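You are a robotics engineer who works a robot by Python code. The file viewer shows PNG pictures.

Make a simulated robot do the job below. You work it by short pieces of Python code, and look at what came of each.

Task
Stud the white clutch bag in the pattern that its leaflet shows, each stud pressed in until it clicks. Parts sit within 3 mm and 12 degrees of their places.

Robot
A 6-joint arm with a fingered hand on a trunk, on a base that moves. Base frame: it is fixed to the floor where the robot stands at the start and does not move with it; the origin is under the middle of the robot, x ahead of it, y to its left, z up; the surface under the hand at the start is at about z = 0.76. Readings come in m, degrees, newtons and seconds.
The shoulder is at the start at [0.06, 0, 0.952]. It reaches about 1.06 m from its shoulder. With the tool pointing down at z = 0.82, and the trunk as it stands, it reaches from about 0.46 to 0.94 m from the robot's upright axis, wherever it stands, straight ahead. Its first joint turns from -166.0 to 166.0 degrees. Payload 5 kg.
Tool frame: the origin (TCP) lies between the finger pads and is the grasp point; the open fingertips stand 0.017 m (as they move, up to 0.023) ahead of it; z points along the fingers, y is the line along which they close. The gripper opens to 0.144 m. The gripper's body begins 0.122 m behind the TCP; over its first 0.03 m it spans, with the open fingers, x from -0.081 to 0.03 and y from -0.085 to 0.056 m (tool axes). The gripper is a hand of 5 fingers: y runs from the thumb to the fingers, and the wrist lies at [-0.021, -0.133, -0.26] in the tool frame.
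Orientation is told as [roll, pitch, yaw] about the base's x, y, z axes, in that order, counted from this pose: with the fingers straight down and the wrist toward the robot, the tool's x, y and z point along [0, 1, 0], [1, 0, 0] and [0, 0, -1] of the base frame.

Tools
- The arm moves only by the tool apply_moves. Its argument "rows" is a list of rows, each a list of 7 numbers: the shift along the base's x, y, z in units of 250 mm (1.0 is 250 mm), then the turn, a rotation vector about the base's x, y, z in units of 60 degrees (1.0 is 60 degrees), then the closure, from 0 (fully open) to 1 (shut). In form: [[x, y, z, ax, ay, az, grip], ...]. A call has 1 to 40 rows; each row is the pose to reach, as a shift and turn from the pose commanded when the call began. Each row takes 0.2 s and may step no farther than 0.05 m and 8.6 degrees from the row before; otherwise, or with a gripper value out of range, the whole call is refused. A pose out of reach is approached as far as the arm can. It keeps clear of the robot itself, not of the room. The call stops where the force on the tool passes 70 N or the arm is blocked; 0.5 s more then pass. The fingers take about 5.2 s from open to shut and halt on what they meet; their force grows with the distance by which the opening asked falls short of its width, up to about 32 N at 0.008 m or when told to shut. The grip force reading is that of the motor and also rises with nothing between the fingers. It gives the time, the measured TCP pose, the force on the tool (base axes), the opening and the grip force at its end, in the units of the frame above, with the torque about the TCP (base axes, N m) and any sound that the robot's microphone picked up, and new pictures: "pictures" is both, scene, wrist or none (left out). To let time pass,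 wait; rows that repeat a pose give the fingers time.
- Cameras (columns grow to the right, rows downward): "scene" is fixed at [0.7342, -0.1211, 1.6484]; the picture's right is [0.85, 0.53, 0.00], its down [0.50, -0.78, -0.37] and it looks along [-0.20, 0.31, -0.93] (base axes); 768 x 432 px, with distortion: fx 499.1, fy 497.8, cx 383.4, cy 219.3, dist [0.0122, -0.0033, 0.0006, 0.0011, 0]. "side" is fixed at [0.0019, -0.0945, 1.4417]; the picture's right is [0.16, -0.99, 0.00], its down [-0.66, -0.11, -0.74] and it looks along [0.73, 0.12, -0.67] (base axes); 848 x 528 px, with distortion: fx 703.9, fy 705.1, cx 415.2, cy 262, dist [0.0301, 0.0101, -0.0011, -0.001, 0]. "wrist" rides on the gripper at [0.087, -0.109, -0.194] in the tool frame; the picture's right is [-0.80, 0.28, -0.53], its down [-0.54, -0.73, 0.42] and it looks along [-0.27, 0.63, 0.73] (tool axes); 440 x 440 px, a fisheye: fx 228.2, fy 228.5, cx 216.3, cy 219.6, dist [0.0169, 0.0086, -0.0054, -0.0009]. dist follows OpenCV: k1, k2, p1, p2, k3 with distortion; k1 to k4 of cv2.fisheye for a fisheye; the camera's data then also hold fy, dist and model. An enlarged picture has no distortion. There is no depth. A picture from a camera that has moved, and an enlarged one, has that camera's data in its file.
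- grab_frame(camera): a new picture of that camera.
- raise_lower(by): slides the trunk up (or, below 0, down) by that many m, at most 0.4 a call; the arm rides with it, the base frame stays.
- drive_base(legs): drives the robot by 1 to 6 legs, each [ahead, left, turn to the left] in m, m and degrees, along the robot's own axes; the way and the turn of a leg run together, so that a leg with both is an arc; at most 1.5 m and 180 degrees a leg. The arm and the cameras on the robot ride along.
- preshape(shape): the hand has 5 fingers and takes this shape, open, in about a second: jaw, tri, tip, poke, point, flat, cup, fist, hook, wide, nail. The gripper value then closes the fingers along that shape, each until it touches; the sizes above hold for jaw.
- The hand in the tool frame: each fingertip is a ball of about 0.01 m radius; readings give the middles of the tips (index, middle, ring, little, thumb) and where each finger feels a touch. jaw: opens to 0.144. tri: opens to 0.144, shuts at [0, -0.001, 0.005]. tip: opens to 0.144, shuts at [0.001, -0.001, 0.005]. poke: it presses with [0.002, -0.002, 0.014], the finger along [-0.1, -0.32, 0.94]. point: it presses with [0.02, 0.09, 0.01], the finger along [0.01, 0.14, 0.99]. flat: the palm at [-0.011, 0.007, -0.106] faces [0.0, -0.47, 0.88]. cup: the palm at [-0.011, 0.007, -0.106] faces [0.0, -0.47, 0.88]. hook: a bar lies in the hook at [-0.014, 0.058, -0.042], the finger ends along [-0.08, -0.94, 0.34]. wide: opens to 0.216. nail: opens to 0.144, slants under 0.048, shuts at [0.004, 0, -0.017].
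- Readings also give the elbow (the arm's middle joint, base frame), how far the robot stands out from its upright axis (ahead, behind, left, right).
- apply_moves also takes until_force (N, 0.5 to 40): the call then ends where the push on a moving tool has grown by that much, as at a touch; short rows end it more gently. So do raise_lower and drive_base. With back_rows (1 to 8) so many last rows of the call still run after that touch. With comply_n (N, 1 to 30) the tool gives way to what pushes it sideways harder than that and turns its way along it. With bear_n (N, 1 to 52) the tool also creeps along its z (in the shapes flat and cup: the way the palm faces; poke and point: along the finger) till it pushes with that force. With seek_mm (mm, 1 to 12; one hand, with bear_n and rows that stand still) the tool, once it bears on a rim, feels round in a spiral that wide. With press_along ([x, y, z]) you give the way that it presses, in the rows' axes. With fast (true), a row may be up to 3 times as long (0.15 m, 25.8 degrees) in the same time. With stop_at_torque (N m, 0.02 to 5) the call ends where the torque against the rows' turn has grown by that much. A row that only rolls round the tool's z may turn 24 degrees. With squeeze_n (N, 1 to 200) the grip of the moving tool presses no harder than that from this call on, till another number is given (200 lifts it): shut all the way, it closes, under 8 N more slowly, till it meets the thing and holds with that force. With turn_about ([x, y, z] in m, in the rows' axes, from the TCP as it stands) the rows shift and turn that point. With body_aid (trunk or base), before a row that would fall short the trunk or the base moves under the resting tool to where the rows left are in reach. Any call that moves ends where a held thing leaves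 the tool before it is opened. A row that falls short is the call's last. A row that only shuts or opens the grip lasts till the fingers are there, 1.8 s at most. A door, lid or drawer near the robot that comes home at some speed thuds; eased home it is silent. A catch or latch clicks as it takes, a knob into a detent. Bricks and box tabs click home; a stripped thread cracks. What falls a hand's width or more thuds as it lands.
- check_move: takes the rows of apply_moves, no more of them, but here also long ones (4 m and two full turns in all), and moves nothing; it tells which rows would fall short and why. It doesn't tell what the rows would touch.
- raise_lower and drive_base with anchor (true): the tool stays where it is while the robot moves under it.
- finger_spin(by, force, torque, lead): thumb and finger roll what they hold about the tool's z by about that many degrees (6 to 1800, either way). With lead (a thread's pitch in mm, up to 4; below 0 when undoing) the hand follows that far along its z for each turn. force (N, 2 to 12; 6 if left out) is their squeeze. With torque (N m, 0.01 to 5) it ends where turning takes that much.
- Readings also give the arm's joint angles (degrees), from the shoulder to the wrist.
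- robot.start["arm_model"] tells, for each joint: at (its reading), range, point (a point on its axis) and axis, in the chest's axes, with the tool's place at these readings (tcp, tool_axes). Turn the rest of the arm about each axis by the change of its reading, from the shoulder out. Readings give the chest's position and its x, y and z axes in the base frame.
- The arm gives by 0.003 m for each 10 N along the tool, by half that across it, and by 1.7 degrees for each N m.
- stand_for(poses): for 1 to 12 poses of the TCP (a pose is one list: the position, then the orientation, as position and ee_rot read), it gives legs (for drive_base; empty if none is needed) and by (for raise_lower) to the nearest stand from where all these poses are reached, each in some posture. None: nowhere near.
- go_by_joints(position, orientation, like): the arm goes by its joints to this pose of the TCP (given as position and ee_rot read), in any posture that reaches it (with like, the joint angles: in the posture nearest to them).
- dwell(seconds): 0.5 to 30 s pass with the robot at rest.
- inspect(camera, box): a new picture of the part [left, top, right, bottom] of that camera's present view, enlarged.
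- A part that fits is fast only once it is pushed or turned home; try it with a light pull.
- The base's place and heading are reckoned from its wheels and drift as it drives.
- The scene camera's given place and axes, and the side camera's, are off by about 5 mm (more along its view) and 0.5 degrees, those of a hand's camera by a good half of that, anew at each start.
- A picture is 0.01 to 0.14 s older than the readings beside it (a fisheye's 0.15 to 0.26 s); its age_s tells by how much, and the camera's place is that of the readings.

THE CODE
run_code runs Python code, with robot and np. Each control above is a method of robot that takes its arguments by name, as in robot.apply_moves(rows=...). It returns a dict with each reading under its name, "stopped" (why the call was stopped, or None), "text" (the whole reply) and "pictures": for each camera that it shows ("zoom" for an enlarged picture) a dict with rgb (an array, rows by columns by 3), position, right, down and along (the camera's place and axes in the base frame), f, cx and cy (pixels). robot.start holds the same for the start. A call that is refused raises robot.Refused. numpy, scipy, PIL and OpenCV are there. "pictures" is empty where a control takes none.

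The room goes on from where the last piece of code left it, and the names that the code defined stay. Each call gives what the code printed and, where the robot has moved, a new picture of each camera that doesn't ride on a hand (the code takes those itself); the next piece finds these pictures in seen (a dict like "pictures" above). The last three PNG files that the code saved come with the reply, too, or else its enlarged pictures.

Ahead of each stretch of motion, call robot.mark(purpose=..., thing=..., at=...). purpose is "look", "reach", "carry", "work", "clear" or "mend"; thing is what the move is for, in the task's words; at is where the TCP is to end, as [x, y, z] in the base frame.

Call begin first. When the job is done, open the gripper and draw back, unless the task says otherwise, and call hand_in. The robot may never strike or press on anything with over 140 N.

Request:
begin()

```text
The code runs in /workdir/runs/start0.
time_s: 0.0
position: [0.5557, 0.0585, 1.0137]
ee_rot: [0.1, 0.0, 0.1]
force: [-0.5, 0.1, 0.6]
ft_torque: [0.01, 0.0, 0.02]
finger_gap: 0.1438
grasp_force: 0.1
shape: jaw
fingertips: [[0.0082, 0.0815, 0.0053], [-0.0158, 0.0817, 0.0066], [-0.0394, 0.083, 0.0001], [-0.0605, 0.0802, -0.0261], [-0.0002, -0.0829, 0.0038]]
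joint angles: [-5.7, -13.9, 0.0, 113.6, -18.3, 50.8, -5.2]
elbow: [0.0127, -0.0029, 1.3037]
trunk travel left (down, up): [-0.361, 0.229]
robot x, y, heading: [0.0017, -0.0002, 0.0]
stands out: [0.664, 0.319, 0.319, 0.319]
chest position: [0.0007, 0.0006, 0.953]
chest axes: [[1.0, 0.0, -0.0005], [0.0, 1.0, -0.0005], [0.0005, 0.0005, 1.0]]
at 0 s; pictures: scene, side
```

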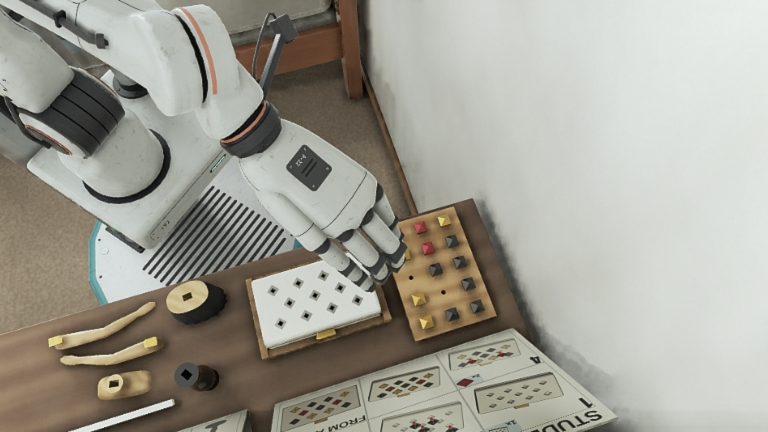

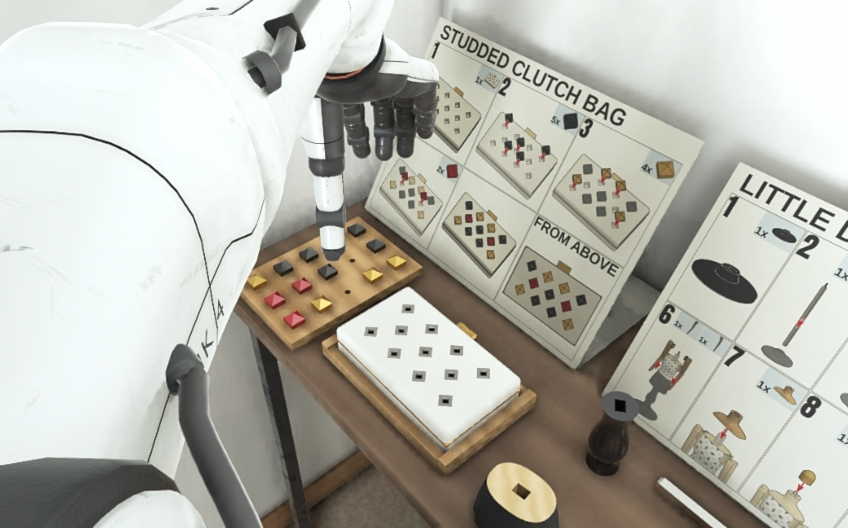

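```python
print(robot.start.keys())
print(robot.start['arm_model'])
r=robot.inspect(camera='side', box=[480,200,640,360])
r=robot.inspect(camera='side', box=[360,10,710,370])
r=robot.inspect(camera='side', box=[310,270,550,480])
print(r['text'])
print({k:v for k,v in r['pictures']['zoom'].items() if k!='rgb'}, r['pictures']['zoom']['rgb'].shape)
```

```text
dict_keys(['stopped', 'text', 'time_s', 'position', 'ee_rot', 'force', 'ft_torque', 'finger_gap', 'grasp_force', 'shape', 'fingertips', 'joint angles', 'elbow', 'trunk travel left (down, up)', 'robot x, y, heading', 'stands out', 'chest position', 'chest axes', 'pictures', 'arm_model'])
{'at': [-5.72, -13.92, 0.0, 113.57, -18.35, 50.78, -5.16], 'range': [[-164.0, 164.0], [-84.0, 118.0], [0.0, 0.0], [2.0, 147.0], [-164.0, 164.0], [-164.0, 164.0], [-172.0, 172.0]], 'point': [[0.0596, -0.0004, -0.1714], [0.0596, -0.0005, 0.0003], [0.0341, -0.0031, 0.1033], [0.0125, -0.0053, 0.353], [0.1478, 0.0082, 0.3697], [0.4215, 0.0357, 0.323], [0.4637, 0.0357, 0.2672]], 'axis': [[0.0005, 0.0005, -1.0], [-0.0997, 0.995, 0.0004], [0.0, 0.0, 0.0], [-0.0997, 0.995, 0.0004], [0.981, 0.0984, -0.1671], [0.3634, 0.8626, -0.352], [0.6022, 0.0004, -0.7983]], 'slides': [False, False, False, False, False, False, False], 'tcp': [0.555, 0.0571, 0.0629], 'tool_axes': [[0.0, 1.0, 0.0005], [1.0, 0.0, 0.0005], [0.0005, 0.0005, -1.0]]}
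2.52 times; it has an f, cx and cy of its own
{'position': array([ 0.0019, -0.0945,  1.4417]), 'right': array([ 0.1607, -0.987 ,  0.    ]), 'down': array([-0.6605, -0.1076, -0.7431]), 'along': array([ 0.7334,  0.1194, -0.6692]), 'f': 1772.0, 'cx': 386.6, 'cy': -20.2, 'age_s': 0.115} (527, 848, 3)
at 0 s; pictures: 002_zoom.png, 003_zoom.png, 004_zoom.png
```

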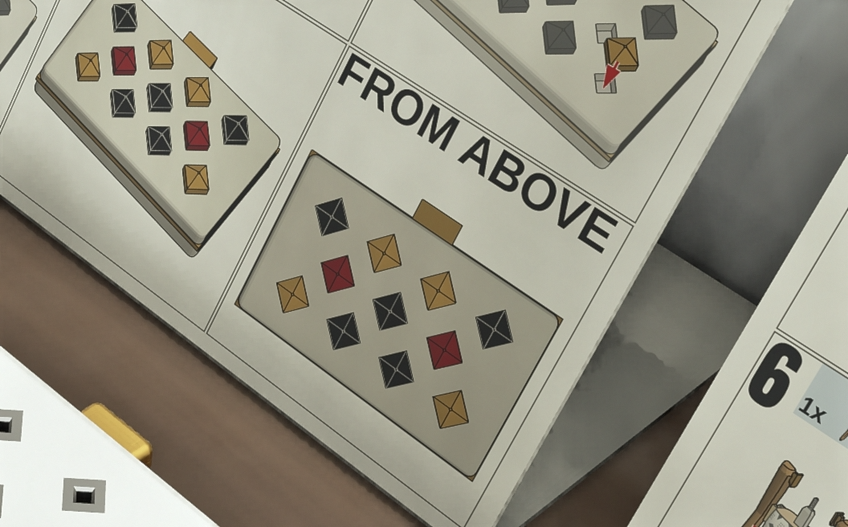

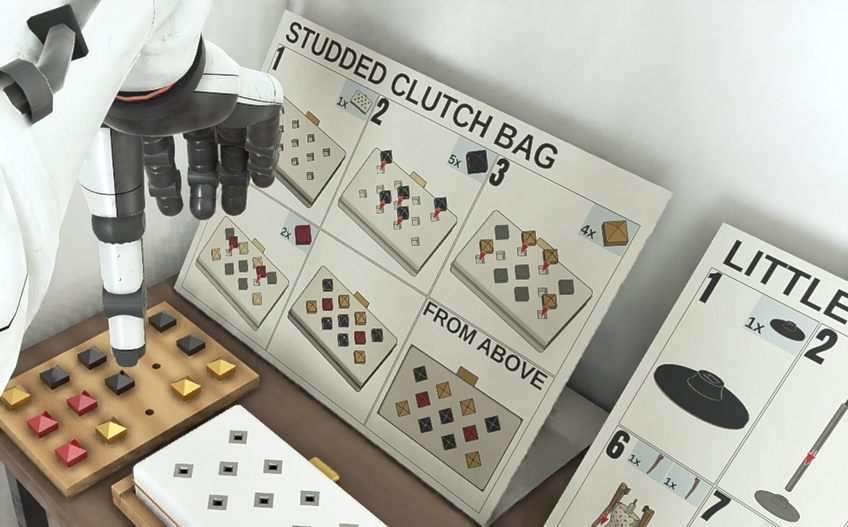

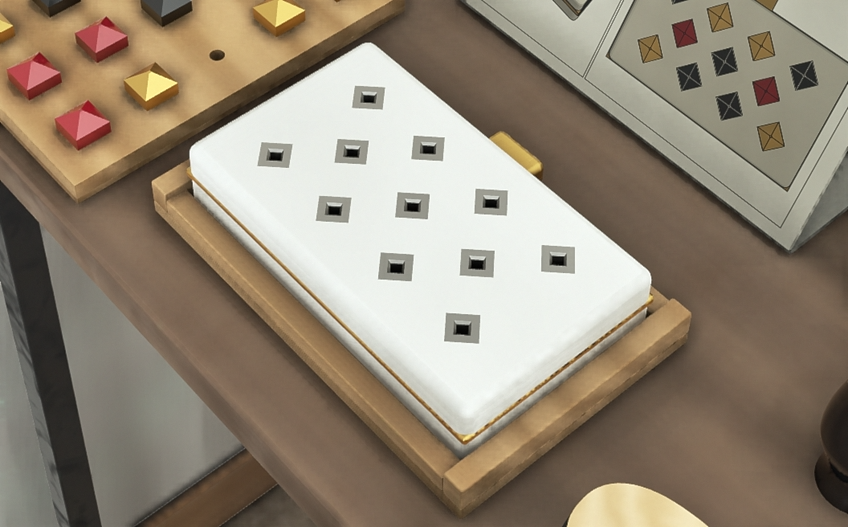

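```python
Z={}
Z['side_tray']=robot.inspect(camera='side', box=[235,210,425,350])['pictures']['zoom']
Z['scene_tray']=robot.inspect(camera='scene', box=[370,200,510,345])['pictures']['zoom']
Z['scene_bag']=robot.inspect(camera='scene', box=[240,250,400,360])['pictures']['zoom']
for k,z in Z.items(): print(k,{k:v for k,v in z.items() if k!='rgb'}, z['rgb'].shape)
```

```text
side_tray {'position': array([ 0.0019, -0.0945,  1.4417]), 'right': array([ 0.1607, -0.987 ,  0.    ]), 'down': array([-0.6605, -0.1076, -0.7431]), 'along': array([ 0.7334,  0.1194, -0.6692]), 'f': 2653.9, 'cx': 744.1, 'cy': 195.6, 'age_s': 0.115} (527, 848, 3)
scene_tray {'position': array([ 0.7342, -0.1211,  1.6484]), 'right': array([0.8454, 0.5341, 0.    ]), 'down': array([ 0.4958, -0.7849, -0.3715]), 'along': array([-0.1984,  0.3141, -0.9284]), 'f': 1496.0, 'cx': 214.5, 'cy': 57.9, 'age_s': 0.12} (435, 768, 3)
scene_bag {'position': array([ 0.7342, -0.1211,  1.6484]), 'right': array([0.8454, 0.5341, 0.    ]), 'down': array([ 0.4958, -0.7849, -0.3715]), 'along': array([-0.1984,  0.3141, -0.9284]), 'f': 1971.9, 'cx': 634.5, 'cy': -121.6, 'age_s': 0.12} (435, 768, 3)
at 0 s; pictures: 005_zoom.png, 006_zoom.png, 007_zoom.png
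```

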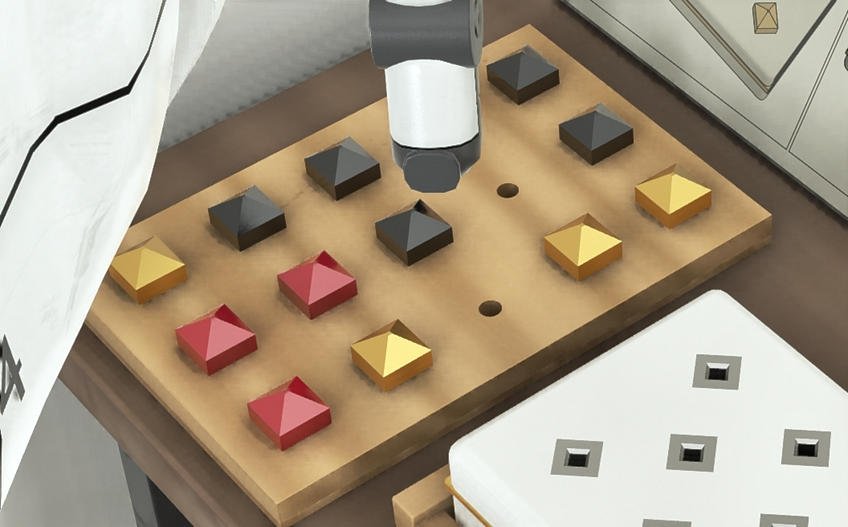

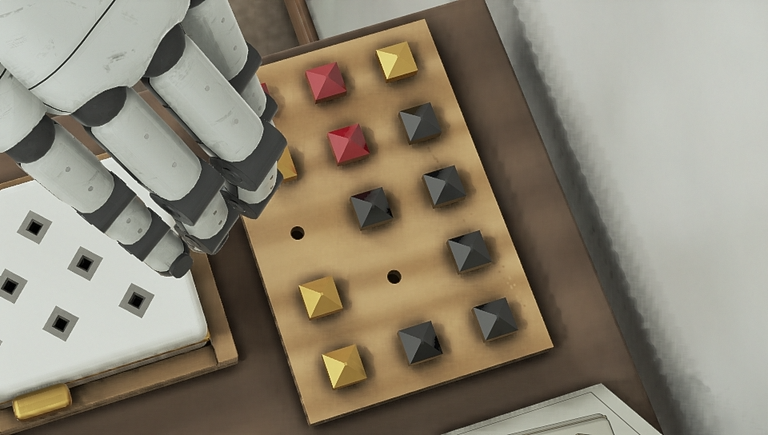

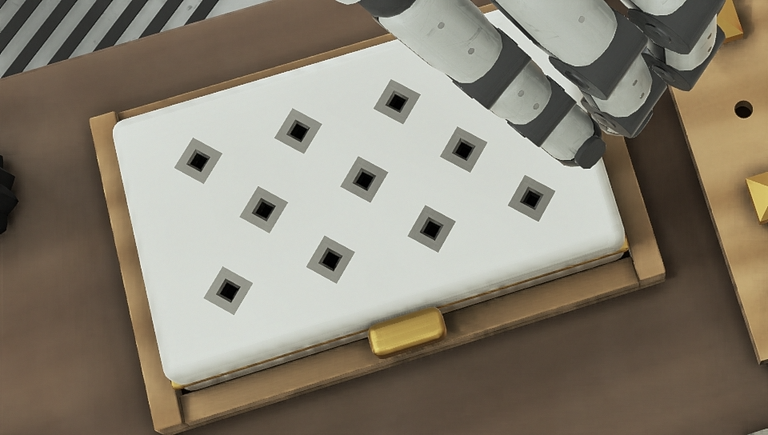

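```python
from PIL import Image
a=robot.inspect(camera='side', box=[465,70,700,255])['pictures']['zoom']
b=robot.inspect(camera='side', box=[365,140,525,285])['pictures']['zoom']
w=robot.grab_frame(camera='wrist')['pictures']['wrist']
print({k:v for k,v in w.items() if k!='rgb'})
Image.fromarray(a['rgb']).save('a.png');Image.fromarray(b['rgb']).save('b.png');Image.fromarray(w['rgb']).resize((880,880)).save('w.png')
```

```text
{'position': array([0.4472, 0.146 , 1.2082]), 'right': array([ 0.2841, -0.7952,  0.5356]), 'down': array([-0.7258, -0.5434, -0.4217]), 'along': array([ 0.6264, -0.269 , -0.7316]), 'f': 228.2, 'cx': 216.3, 'cy': 219.6, 'fy': 228.5, 'dist': array([ 0.0169,  0.0086, -0.0054, -0.0009]), 'model': 'fisheye', 'age_s': 0.241}
at 0 s; pictures: a.png, b.png, w.png
```

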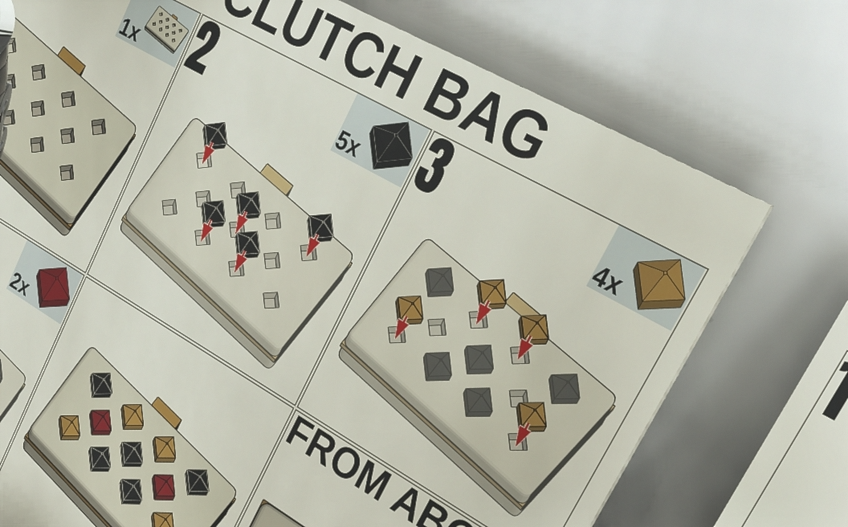

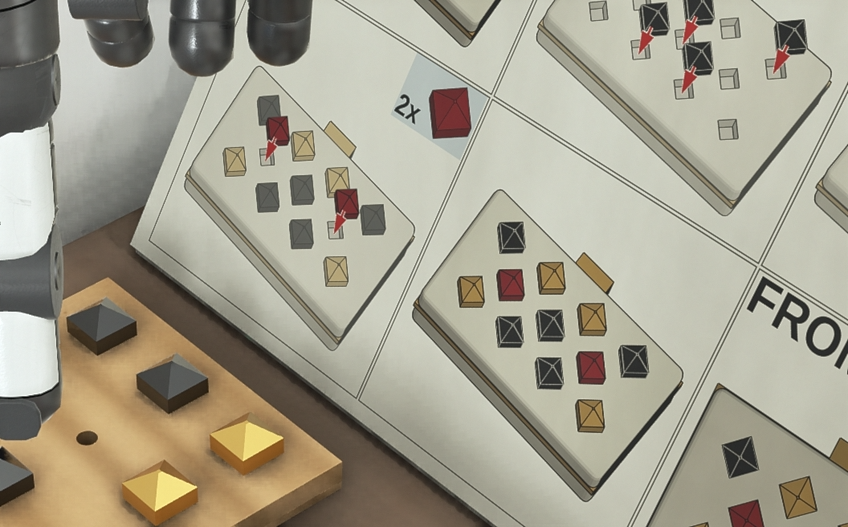

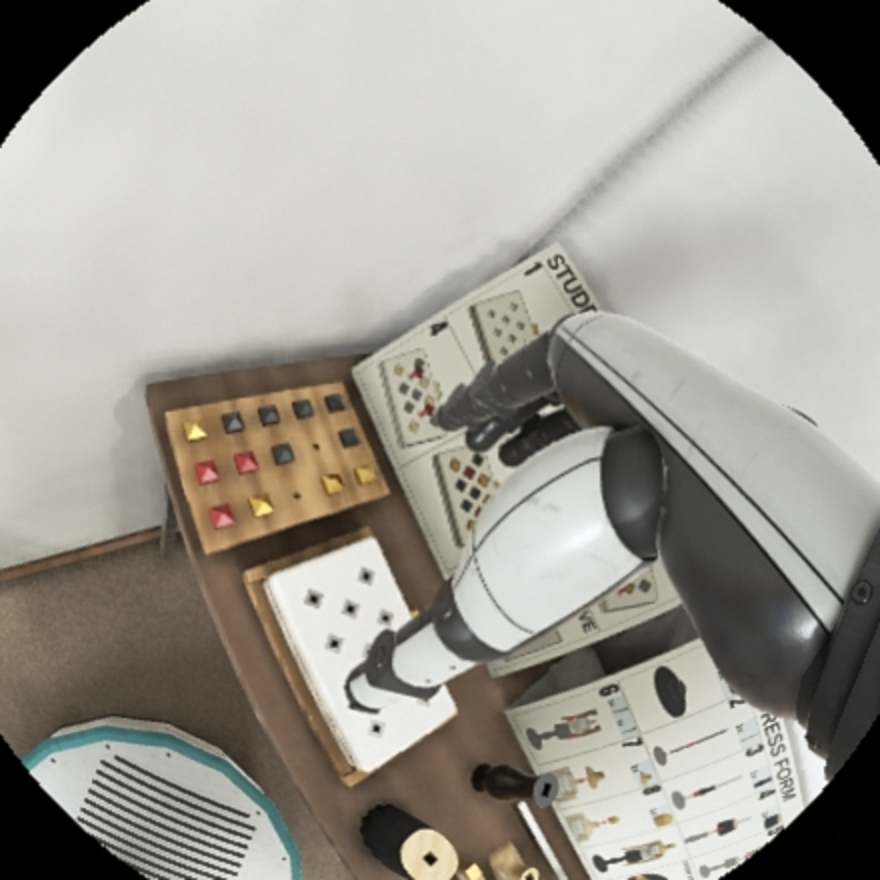

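```python
import cv2
from scipy import ndimage as ndi
from scipy.spatial.transform import Rotation as Rot
from scipy.optimize import least_squares
np.set_printoptions(precision=4,suppress=True,linewidth=150)
def ray(c,u,v):
    d=c['right']*(u-c['cx'])/c['f']+c['down']*(v-c['cy'])/c['f']+c['along']
    return np.array(c['position']),d/np.linalg.norm(d)
def proj(c,P):
    d=np.asarray(P)-c['position']
    z=d@c['along']
    return np.stack([c['cx']+c['f']*(d@c['right'])/z,c['cy']+c['f']*(d@c['down'])/z],-1)
def tri(rs):
    A=np.zeros((3,3));b=np.zeros(3)
    for o,d in rs:
        M=np.eye(3)-np.outer(d,d);A+=M;b+=M@o
    p=np.linalg.solve(A,b)
    return p,[np.linalg.norm(np.cross(p-o,d)) for o,d in rs]
def onz(c,u,v,z):
    o,d=ray(c,u,v);return o+d*(z-o[2])/d[2]
def zoom(cam,box): return robot.inspect(camera=cam,box=[int(x) for x in box])['pictures']['zoom']
Z['side_bag']=zoom('side',[340,295,510,415])
def blobs(z,th=50,amin=60,amax=1500):
    g=z['rgb'].astype(float).mean(2)
    l,n=ndi.label(g<th);out=[]
    for i in range(1,n+1):
        m=l==i
        if amin<m.sum()<amax:
            y,x=ndi.center_of_mass(m);out.append((round(x,1),round(y,1),int(m.sum())))
    return out
print(blobs(Z['side_bag']));print(blobs(Z['scene_bag']))
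Image.fromarray(Z['side_bag']['rgb']).save('a.png')
Image.fromarray(zoom('side',[385,320,465,380])['rgb']).save('b.png')
Image.fromarray(zoom('side',[260,270,340,335])['rgb']).save('c.png')
```

```text
[(np.float64(663.7), np.float64(13.1), 163), (np.float64(691.3), np.float64(34.2), 116), (np.float64(349.1), np.float64(63.1), 231), (np.float64(743.0), np.float64(74.2), 125), (np.float64(772.3), np.float64(96.7), 86), (np.float64(830.9), np.float64(141.8), 81), (np.float64(452.7), np.float64(151.8), 256), (np.float64(319.6), np.float64(157.6), 257), (np.float64(186.3), np.float64(163.8), 274), (np.float64(39.0), np.float64(224.0), 87), (np.float64(562.8), np.float64(245.9), 286), (np.float64(426.0), np.float64(252.1), 286), (np.float64(288.0), np.float64(258.3), 298), (np.float64(679.7), np.float64(345.8), 315), (np.float64(538.7), np.float64(352.4), 324), (np.float64(397.1), np.float64(359.2), 335), (np.float64(512.6), np.float64(466.3), 367)]
[(np.float64(21.6), np.float64(14.8), 400), (np.float64(37.1), np.float64(40.3), 970), (np.float64(197.8), np.float64(14.3), 125), (np.float64(639.3), np.float64(17.7), 298), (np.float64(75.4), np.float64(36.9), 697), (np.float64(112.8), np.float64(34.3), 319), (np.float64(524.5), np.float64(31.7), 95), (np.float64(658.0), np.float64(59.9), 355), (np.float64(396.7), np.float64(102.5), 178), (np.float64(743.1), np.float64(108.9), 237), (np.float64(594.5), np.float64(131.6), 141), (np.float64(298.4), np.float64(131.9), 185), (np.float64(463.2), np.float64(150.3), 180), (np.float64(198.6), np.float64(161.4), 182), (np.float64(8.7), np.float64(196.2), 1315), (np.float64(363.8), np.float64(180.4), 187), (np.float64(530.8), np.float64(198.8), 185), (np.float64(263.9), np.float64(209.9), 185), (np.float64(431.0), np.float64(229.4), 189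), (np.float64(626.4), np.float64(260.0), 111), (np.float64(330.8), np.float64(260.2), 197), (np.float64(489.1), np.float64(303.3), 529), (np.float64(228.8), np.float64(290.9), 195), (np.float64(543.2), np.float64(321.7), 1409), (np.float64(410.6), np.float64(348.0), 172), (np.float64(344.0), np.float64(345.1), 120), (np.float64(277.4), np.float64(365.0), 87), (np.float64(281.9), np.float64(403.0), 1146), (np.float64(193.6), np.float64(393.1), 223)]
at 0 s; pictures: a.png, b.png, c.png
```

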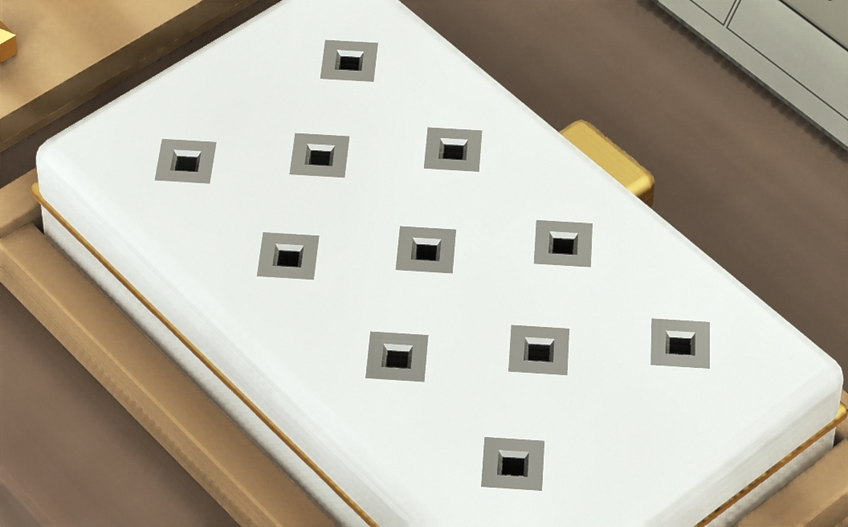

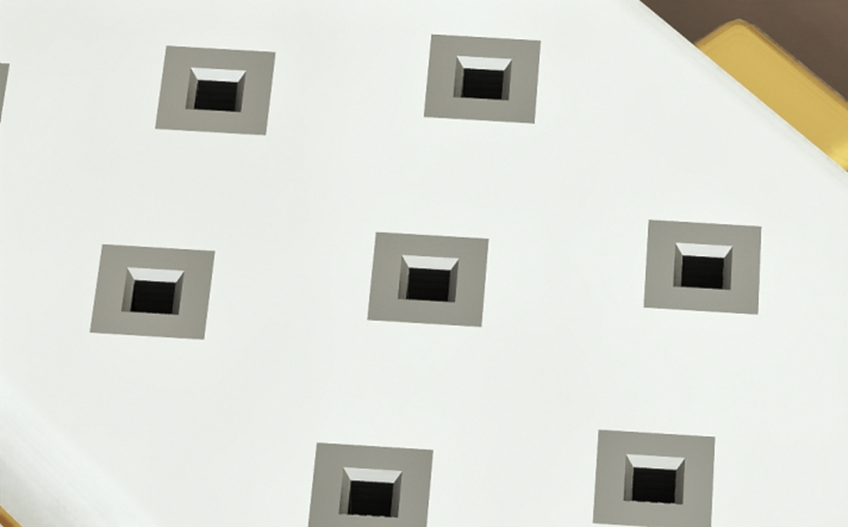

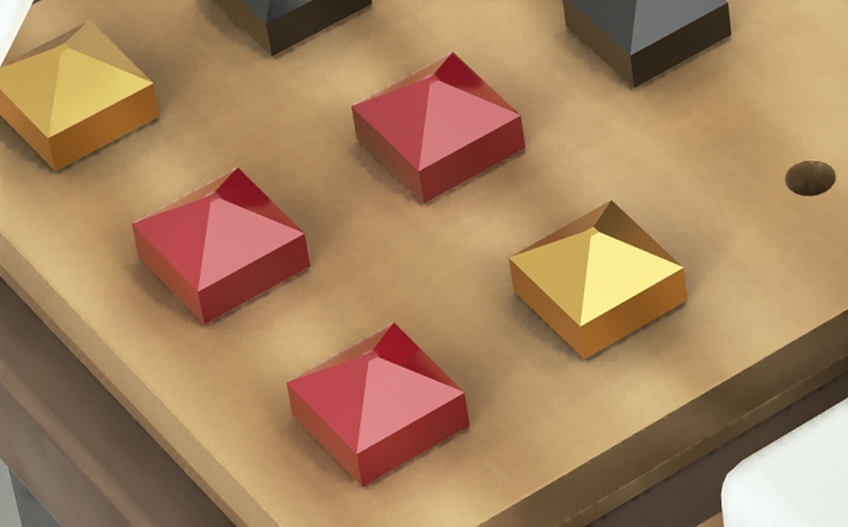

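```python
def plate(z,u,v,th=200,R=45):
    g=z['rgb'].astype(float).mean(2)
    sub=g[int(v)-R:int(v)+R,int(u)-R:int(u)+R]
    bg=np.percentile(sub,80)
    th=(bg+ (150 if bg>225 else 130))/2
    l,n=ndi.label(g<th); m=ndi.binary_fill_holes(l==l[int(v),int(u)])
    y,x=ndi.center_of_mass(m)
    cs,_=cv2.findContours(m.astype(np.uint8),cv2.RETR_EXTERNAL,cv2.CHAIN_APPROX_NONE)
    ap=cv2.approxPolyDP(cs[0],4,True)[:,0,:]
    return (x,y),m.sum(),ap
# names: row F (far, clasp side) 0..3 from left(+y), M 0..2, N 0..3
sd={'F0':(349,63),'F1':(452,151),'F2':(562,245),'F3':(679,345),'M0':(319,157),'M1':(426,252),'M2':(538,352),'N0':(186,163),'N1':(288,258),'N2':(397,359),'N3':(512,466)}
sc={'F0':(530,198),'F1':(431,229),'F2':(330,260),'F3':(228,290),'M0':(463,150),'M1':(363,180),'M2':(263,209),'N1':(396,102),'N2':(298,131),'N3':(198,161)}
obs_side={};obs_scene={}
for k in sd:
    c,a,ap=plate(Z['side_bag'],*sd[k]); obs_side[k]=c
    s=f"{k} {np.round(c,1)} {a} {len(ap)}"
    if k in sc:
        c2,a2,ap2=plate(Z['scene_bag'],*sc[k],R=35); obs_scene[k]=c2
        p,e=tri([ray(Z['side_bag'],*c),ray(Z['scene_bag'],*c2)])
        s+=f" | {np.round(c2,1)} {a2} {len(ap2)} -> {p} {np.round(e,4)}"
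    print(s)
for (a,b) in [((490,308.5),(297,233)),((507.5,190.5),(394,277))]:
    print(tri([ray(Z['side_tray'],*a),ray(Z['scene_tray'],*b)]))
```

```text
F0 [348.7  60.4] 2096 4 | [531.2 197.8] 1230 4 -> [0.598  0.0119 0.8192] [0.0003 0.0003]
F1 [452.7 149.1] 2281 4 | [431.2 228.3] 1249 4 -> [ 0.5695 -0.0216  0.8193] [0.0004 0.0004]
F2 [562.9 243.1] 2491 4 | [330.1 259.1] 1270 4 -> [ 0.5409 -0.0551  0.8193] [0.0004 0.0004]
F3 [680.  343.1] 2741 4 | [227.8 290.2] 1281 4 -> [ 0.5123 -0.0885  0.8194] [0.0004 0.0004]
M0 [319.2 154.9] 2298 4 | [463.2 149.1] 1196 4 -> [0.5617 0.0139 0.8191] [0.0004 0.0004]
M1 [425.6 249.3] 2506 4 | [363.8 179. ] 1212 4 -> [ 0.5331 -0.0196  0.8192] [0.0005 0.0005]
M2 [538.5 349.6] 2752 4 | [263.3 209.1] 1231 4 -> [ 0.5046 -0.053   0.8192] [0.0005 0.0005]
N0 [185.3 160.8] 2307 4
N1 [287.8 255.6] 2526 4 | [396.7 101.2] 1161 4 -> [0.5254 0.016  0.819 ] [0.0005 0.0005]
N2 [396.7 356.2] 2767 4 | [297.8 130.5] 1182 4 -> [ 0.4968 -0.0175  0.819 ] [0.0006 0.0006]
N3 [512.6 463.4] 3039 4 | [197.8 160.3] 1193 4 -> [ 0.4683 -0.051   0.8191] [0.0006 0.0006]
(array([0.6507, 0.1027, 0.7827]), [np.float64(0.0003629164084994824), np.float64(0.0003629164084995391)])
(array([0.7128, 0.1106, 0.7828]), [np.float64(0.00018977469846198457), np.float64(0.0001897746984620479)])
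at 0 s; pictures: none, as the robot has not moved
```

```python
Z['s1']=zoom('side',[350,245,420,290])
Z['s2']=zoom('scene',[400,280,470,340])
print(Z['s1']['f'],Z['s2']['f'])
Image.fromarray(Z['s1']['rgb']).save('a.png');Image.fromarray(Z['s2']['rgb']).save('b.png')
wz=zoom('wrist',[75,180,200,290]); Z['w0']=wz
print({k:v for k,v in wz.items() if k!='rgb'},wz['rgb'].shape)
Image.fromarray(wz['rgb']).resize((880,880),Image.LANCZOS).save('c.png')
```

```text
8254.4 3617.0
{'position': array([0.4472, 0.146 , 1.2082]), 'right': array([ 0.2841, -0.7952,  0.5356]), 'down': array([-0.7258, -0.5434, -0.4217]), 'along': array([ 0.6264, -0.269 , -0.7316]), 'f': 666.0, 'cx': 487.4, 'cy': 165.1, 'age_s': 0.241} (440, 440, 3)
at 0 s; pictures: a.png, b.png, c.png
```

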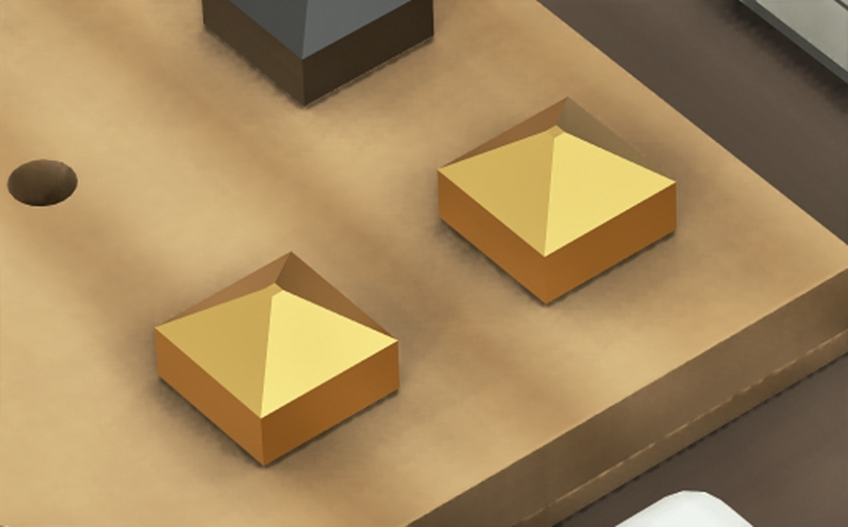

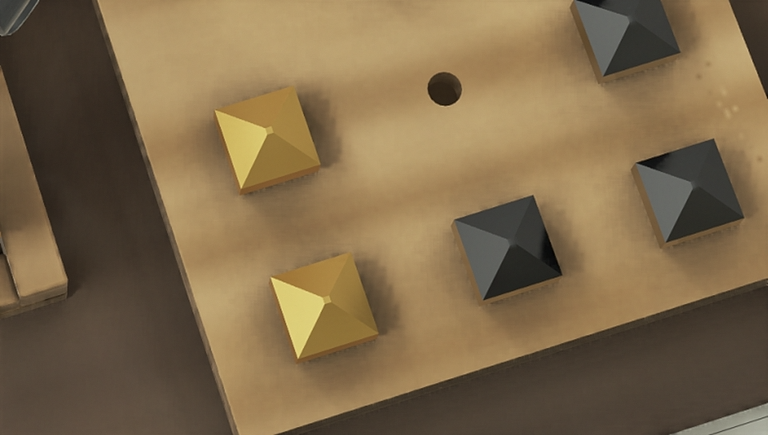

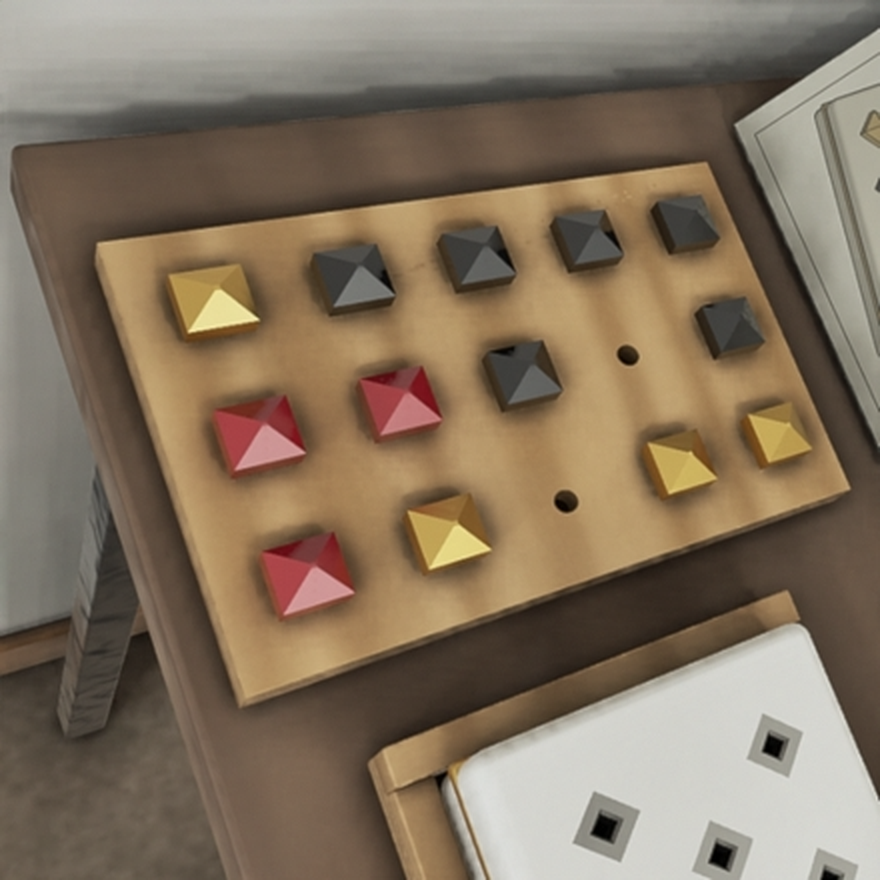

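```python
def T2(a,b,ca,cb): 
    p,e=tri([ray(Z[ca],*a),ray(Z[cb],*b)]);return p,round(e[0],4)
# gold stud near
for nm,a,b in [('apex',(277.5,289.5),(269.5,130.5)),('c1',(261,417),(215,111)),('c2',(398,341),(240,189)),('c3',(291,252),(320,164)),('c4',(155,328),(294,86))]:
    print(nm,*T2(a,b,'s1','s2'))
print(onz(Z['s1'],264,465,0.7828),onz(Z['s1'],399,389,0.7828))
for nm,a,b in [('apex',(556.5,131.5),(326,299.5)),('c1',(545,255),(271,278)),('c2',(676,183),(297,359)),('c3',(567,97),(378,333)),('c4',(438,170),(351,253))]:
    print(nm,*T2(a,b,'s1','s2'))
print('hole dia',np.linalg.norm(onz(Z['s1'],8,183,0.7828)-onz(Z['s1'],77,183,0.7828)))
# socket dims
c,a,ap=plate(Z['side_bag'],*sd['M1']); P=np.array([onz(Z['side_bag'],*q,0.8192) for q in ap]);print(P, np.linalg.norm(P-np.roll(P,1,0),axis=1))
print(np.linalg.norm(onz(Z['side_bag'],411,249,.8192)-onz(Z['side_bag'],441,249,.8192)),np.linalg.norm(onz(Z['side_bag'],415,249,.8192)-onz(Z['side_bag'],437,249,.8192)))
# wrist
for P,uv in [([0.6507,0.1027,0.7827],(566,501)),([0.7128,0.1106,0.7828],(628,355)),([0.598,0.0119,0.8192],(774,745)),([0.5617,0.0139,0.8191],(722,853))]:
    print(proj(Z['w0'],P)*2+.5,uv, onz(Z['w0'],uv[0]/2-.25,uv[1]/2-.25,P[2])-P)
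Z['h_side']=zoom('side',[300,90,450,270]);Z['h_scene']=zoom('scene',[320,215,420,300]);Z['h_w']=zoom('wrist',[160,170,330,370])
Image.fromarray(Z['h_side']['rgb']).save('a.png');Image.fromarray(Z['h_scene']['rgb']).save('b.png');Image.fromarray(Z['h_w']['rgb']).resize((880,880),Image.LANCZOS).save('c.png')
```

```text
apex [0.6829 0.0752 0.798 ] 0.0005
c1 [0.6689 0.0742 0.7908] 0.0002
c2 [0.6837 0.0612 0.7911] 0.0002
c3 [0.6968 0.0766 0.791 ] 0.0002
c4 [0.6819 0.0896 0.7906] 0.0003
[0.6693 0.0741 0.7828] [0.6843 0.0612 0.7828]
apex [0.7146 0.0481 0.7983] 0.0002
c1 [0.7008 0.047  0.7912] 0.0001
c2 [0.7157 0.034  0.7912] 0.0001
c3 [0.7287 0.0494 0.7912] 0.0
c4 [0.7138 0.0622 0.7908] 0.0001
hole dia 0.00824824458906196
[[ 0.54   -0.0121  0.8192]
 [ 0.5251 -0.0134  0.8192]
 [ 0.5265 -0.028   0.8192]
 [ 0.5413 -0.0267  0.8192]] [0.0146 0.0149 0.0147 0.0148]
0.007896342354441343 0.005790651059923645
[574.1429 494.1253] (566, 501) [-0.0036  0.0011  0.    ]
[635.5789 346.7104] (628, 355) [-0.0047  0.0008  0.    ]
[786.4068 739.6779] (774, 745) [-0.0033  0.0031  0.    ]
[734.587  849.8824] (722, 853) [-0.0024  0.0032  0.    ]
at 0 s; pictures: a.png, b.png, c.png
```

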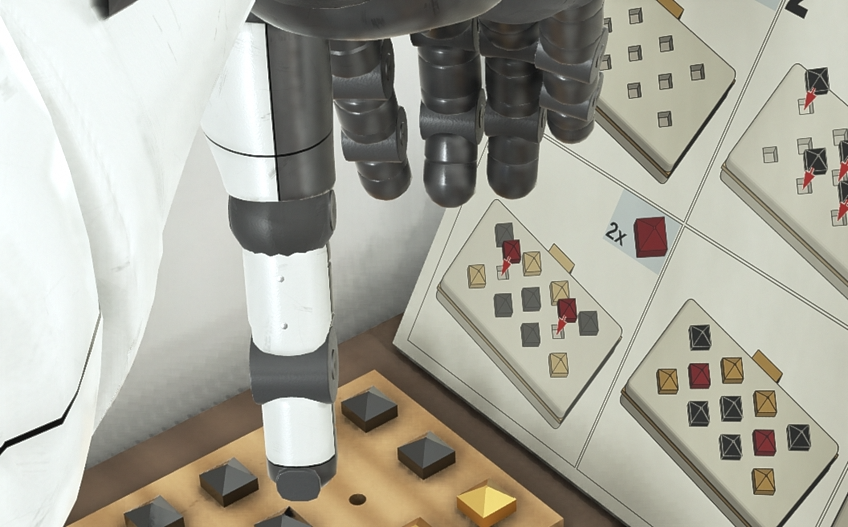

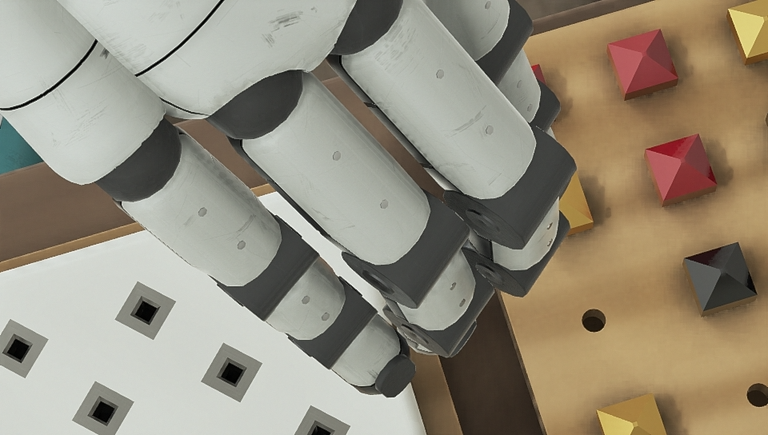

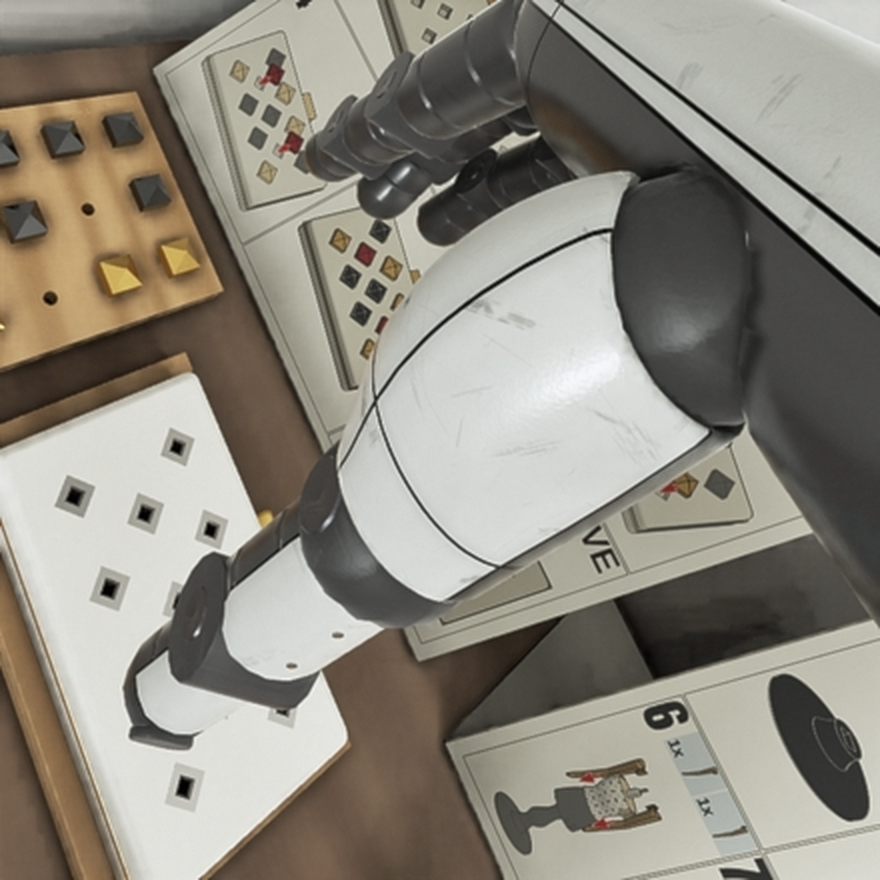

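```python
S0=robot.start
scn=S0['pictures']['scene'];sid=S0['pictures']['side']
Z['full_scene']=zoom('scene',[0,0,768,432]);Z['full_side']=zoom('side',[0,0,848,528])
print('table corner',onz(scn,473,198,0.768),onz(scn,527,338,0.768),onz(scn,0,333,0.768))
print('leaflet bottom',onz(sid,364,207,0.768),onz(sid,575,368,0.768),onz(scn,513,328,0.768),onz(scn,275,404,0.768))
print('leaflet top',tri([ray(sid,440,17),ray(scn,617,416)]))
print('baseboard floor',onz(scn,409,210,0),onz(scn,365,90,0), 'top',onz(scn,417,210,0.08),onz(scn,370,85,0.08))
def Rtool(rpy):
    R0=np.array([[0,1,0],[1,0,0],[0,0,-1.]]).T
    return Rot.from_euler('xyz',rpy,degrees=True).as_matrix()@R0
def tips(r):
    return np.array(r['position'])+np.array(r['fingertips'])@Rtool(r['ee_rot']).T
def draw_tips(z,r,rad=0.01,sc=1):
    im=cv2.resize(z['rgb'],None,fx=sc,fy=sc,interpolation=cv2.INTER_CUBIC).copy()
    for t in tips(r):
        uv=(proj(z,t)+.5)*sc-.5;rr=z['f']*rad/((t-z['position'])@z['along'])*sc
        cv2.circle(im,(int(uv[0]),int(uv[1])),int(rr),(0,255,0),1);cv2.circle(im,(int(uv[0]),int(uv[1])),2,(255,0,0),-1)
    return im
Image.fromarray(draw_tips(Z['h_side'],S0)).save('a.png');Image.fromarray(draw_tips(Z['h_scene'],S0)).save('b.png');Image.fromarray(draw_tips(Z['h_w'],S0,sc=2)).save('c.png')
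```

```text
table corner [0.6688 0.3068 0.768 ] [0.8751 0.1223 0.768 ] [ 0.0955 -0.3601  0.768 ]
leaflet bottom [0.8544 0.1255 0.768 ] [ 0.5801 -0.1988  0.768 ] [0.8468 0.1247 0.768 ] [ 0.5702 -0.1974  0.768 ]
leaflet top (array([0.9578, 0.025 , 1.0365]), [np.float64(0.0009954643777891586), np.float64(0.000995464377789051)])
baseboard floor [0.4403 0.516  0.    ] [0.025  0.8649 0.    ] top [0.4777 0.4996 0.08  ] [0.063  0.8463 0.08  ]
at 0 s; pictures: a.png, b.png, c.png
```

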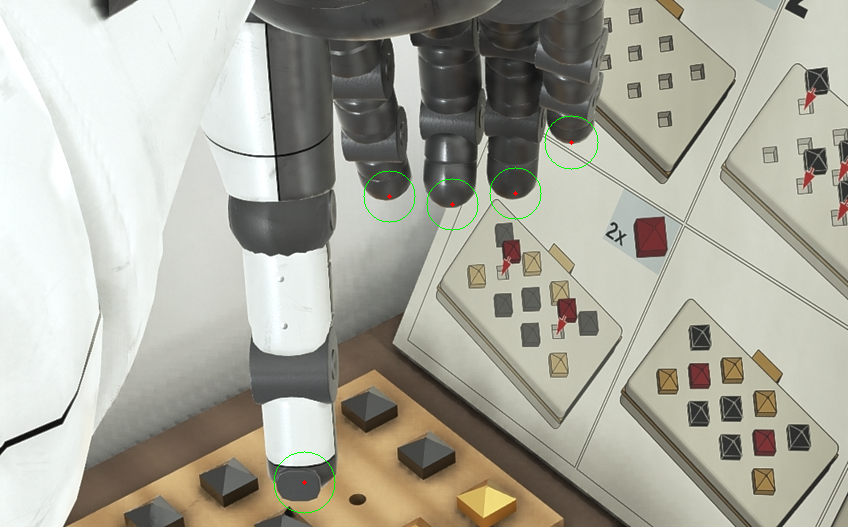

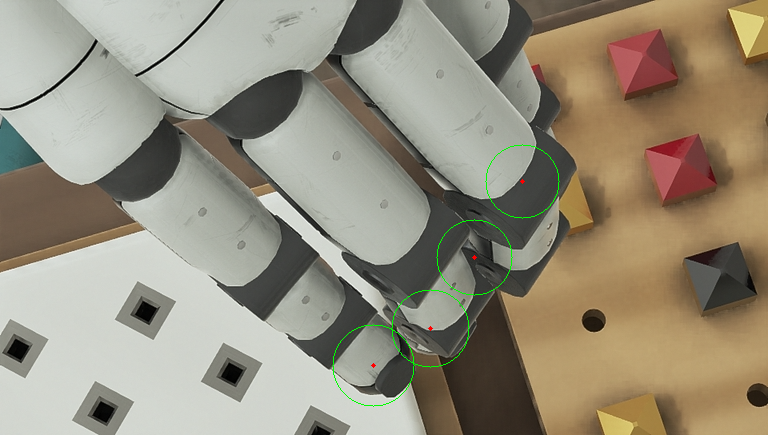

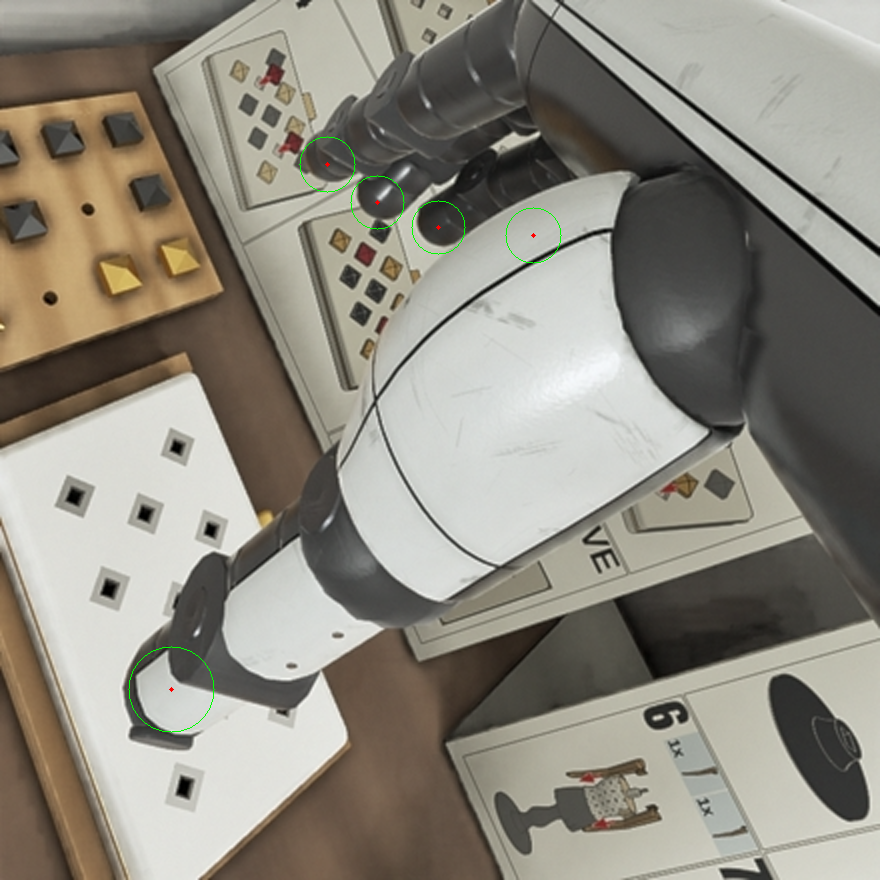

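```python
def zoom_at(cam,P,half,ref=None):
    """enlarged picture around world point P, half = half-size in px of the plain picture"""
    c=ref or robot.grab_frame(camera=cam)['pictures'][cam]
    d=np.asarray(P)-c['position'];x,y,z=d@c['right'],d@c['down'],d@c['along']
    if cam=='wrist':
        r=np.hypot(x,y);th=np.arctan2(r,z);k=c['dist'];td=th*(1+k[0]*th**2+k[1]*th**4+k[2]*th**6+k[3]*th**8)
        u,v=c['cx']+c['f']*td*x/r,c['cy']+c['fy']*td*y/r
    else: u,v=c['cx']+c['f']*x/z,c['cy']+c['f']*y/z
    H,W=c['rgb'].shape[:2]
    return zoom(cam,[max(0,u-half),max(0,v-half),min(W,u+half),min(H,v+half)])
BAGL={}
for i in range(4): BAGL[f'F{i}']=((1.5-i),-1);BAGL[f'N{i}']=((1.5-i),1)
for i in range(3): BAGL[f'M{i}']=((1-i),0)
def sockP(k,b):
    # b: x,y,z,yaw,pitch,rowpitch
    a=np.radians(b[3]);u,v=BAGL[k][0]*b[4],BAGL[k][1]*b[5]
    return np.array([b[0]+u*np.cos(a)-v*np.sin(a),b[1]+u*np.sin(a)+v*np.cos(a),b[2]])
def trayP(ij,t):
    a=np.radians(t[3]);u,v=(ij[0]-1)*t[4],-(ij[1]-2)*t[4]
    return np.array([t[0]+u*np.cos(a)-v*np.sin(a),t[1]+u*np.sin(a)+v*np.cos(a),t[2]])
PP={k:onz(Z['side_bag'],*obs_side[k],0.8192) for k in obs_side}
f=least_squares(lambda b:np.concatenate([sockP(k,b)-PP[k] for k in PP]),[.533,-.02,.819,49.6,.044,.029]);bag0=f.x;print(bag0,abs(f.fun).max())
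TP={(0,2):[0.6507,0.1027,0.7827],(1,3):[0.7128,0.1106,0.7828],(0,3):[0.6829,0.0752,.7828],(0,4):[0.7146,0.0481,.7828]}
f=least_squares(lambda t:np.concatenate([trayP(k,t)-TP[k] for k in TP]),[.68,.13,.78,49.6,.042]);tray0=f.x;print(tray0,f.fun)
apx_side={(0,0):(290,396),(0,1):(392,339),(0,3):(583,228),(0,4):(673,177),(1,0):(216,321),(1,1):(317,267),(1,2):(414,214),(1,4):(596,114),(2,0):(146,253),(2,1):(246,199),(2,2):(342,149),(2,4):(523,55)}
apx_scene={(0,3):(321,294),(0,4):(345,364),(1,0):(327,76),(1,1):(349,139),(1,2):(372,204),(1,4):(422,340),(2,0):(398,54),(2,1):(421,117),(2,2):(446,182),(2,3):(471,249),(2,4):(497,317)}
for k in sorted(set(apx_side)|set(apx_scene)):
    print(k,trayP(k,tray0)[:2], onz(Z['side_tray'],*apx_side[k],.798)[:2] if k in apx_side else None, onz(Z['scene_tray'],*apx_scene[k],.798)[:2] if k in apx_scene else None)
Z['w0_bag']=zoom_at('wrist',[.54,-.01,.815],55)
Z['w0_tray']=zoom_at('wrist',[.675,.14,.78],55)
Image.fromarray(np.hstack([Z['w0_bag']['rgb'],Z['w0_tray']['rgb']])).save('a.png')
p0=np.array(S0['position'])
for P,yaw in [([.74,.142,.79],49),([.74,.142,.79],-41),([.47,-.05,.82],4.6),([.47,-.05,.82],94.6),([.53,-.02,.82],94.6),([.53,-.02,.82],-85.4),([.6,.16,.79],49)]:
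    r=robot.check_move(rows=[list((np.array(P)-p0)/.25)+[0,0,yaw/60,0]]);print(P,yaw,r['text'])
```

```text
[ 0.533  -0.02    0.8192 49.6765  0.044   0.029 ] 0.00016501379974687147
[ 0.6784  0.1368  0.7828 49.5059  0.0432] [-0.0003  0.0013  0.0001 -0.0015 -0.0018 -0.      0.0003  0.0007 -0.      0.0015 -0.0002 -0.    ]
(0, 0) [0.5847 0.1601] [0.5841 0.1541] None
(0, 1) [0.6175 0.132 ] [0.6157 0.1274] None
(0, 3) [0.6832 0.0759] [0.681  0.0744] [0.6825 0.0756]
(0, 4) [0.7161 0.0479] [0.7132 0.0476] [0.7146 0.0483]
(1, 0) [0.6127 0.193 ] [0.6144 0.1895] [0.6168 0.1932]
(1, 1) [0.6456 0.1649] [0.6461 0.1627] [0.6486 0.1654]
(1, 2) [0.6784 0.1368] [0.6785 0.1359] [0.6804 0.1378]
(1, 4) [0.7441 0.0807] [0.7436 0.0826] [0.7447 0.0835]
(2, 0) [0.6408 0.2258] [0.6434 0.2244] [0.6462 0.2289]
(2, 1) [0.6736 0.1978] [0.6766 0.198 ] [0.6782 0.2007]
(2, 2) [0.7065 0.1697] [0.7089 0.1712] [0.7108 0.1729]
(2, 3) [0.7393 0.1416] None [0.7428 0.145 ]
(2, 4) [0.7722 0.1136] [0.7735 0.1174] [0.7746 0.1179]
[0.74, 0.142, 0.79] 49 every row is in reach
fingertips at the last pose, as now bent (base frame): [[0.786, 0.208, 0.786], [0.806, 0.192, 0.785], [0.824, 0.178, 0.791], [0.838, 0.161, 0.817], [0.685, 0.078, 0.788]]
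[0.74, 0.142, 0.79] -41 every row is in reach
fingertips at the last pose, as now bent (base frame): [[0.807, 0.095, 0.786], [0.791, 0.075, 0.785], [0.777, 0.057, 0.791], [0.76, 0.043, 0.817], [0.677, 0.196, 0.788]]
[0.47, -0.05, 0.82] 4.6 every row is in reach
fingertips at the last pose, as now bent (base frame): [[0.55, -0.035, 0.816], [0.553, -0.06, 0.815], [0.556, -0.083, 0.821], [0.554, -0.105, 0.847], [0.387, -0.058, 0.818]]
[0.47, -0.05, 0.82] 94.6 every row is in reach
fingertips at the last pose, as now bent (base frame): [[0.454, 0.029, 0.816], [0.479, 0.032, 0.815], [0.502, 0.035, 0.821], [0.524, 0.034, 0.847], [0.476, -0.134, 0.818]]
[0.53, -0.02, 0.82] 94.6 every row is in reach
fingertips at the last pose, as now bent (base frame): [[0.514, 0.059, 0.816], [0.539, 0.062, 0.815], [0.562, 0.065, 0.821], [0.584, 0.064, 0.847], [0.536, -0.104, 0.818]]
[0.53, -0.02, 0.82] -85.4 every row is in reach
fingertips at the last pose, as now bent (base frame): [[0.545, -0.101, 0.816], [0.52, -0.104, 0.815], [0.498, -0.107, 0.821], [0.475, -0.106, 0.847], [0.523, 0.062, 0.818]]
[0.6, 0.16, 0.79] 49 every row is in reach
fingertips at the last pose, as now bent (base frame): [[0.646, 0.226, 0.786], [0.666, 0.21, 0.785], [0.684, 0.196, 0.791], [0.698, 0.179, 0.817], [0.545, 0.096, 0.788]]
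at 0 s; pictures: scene, side, a.png
```

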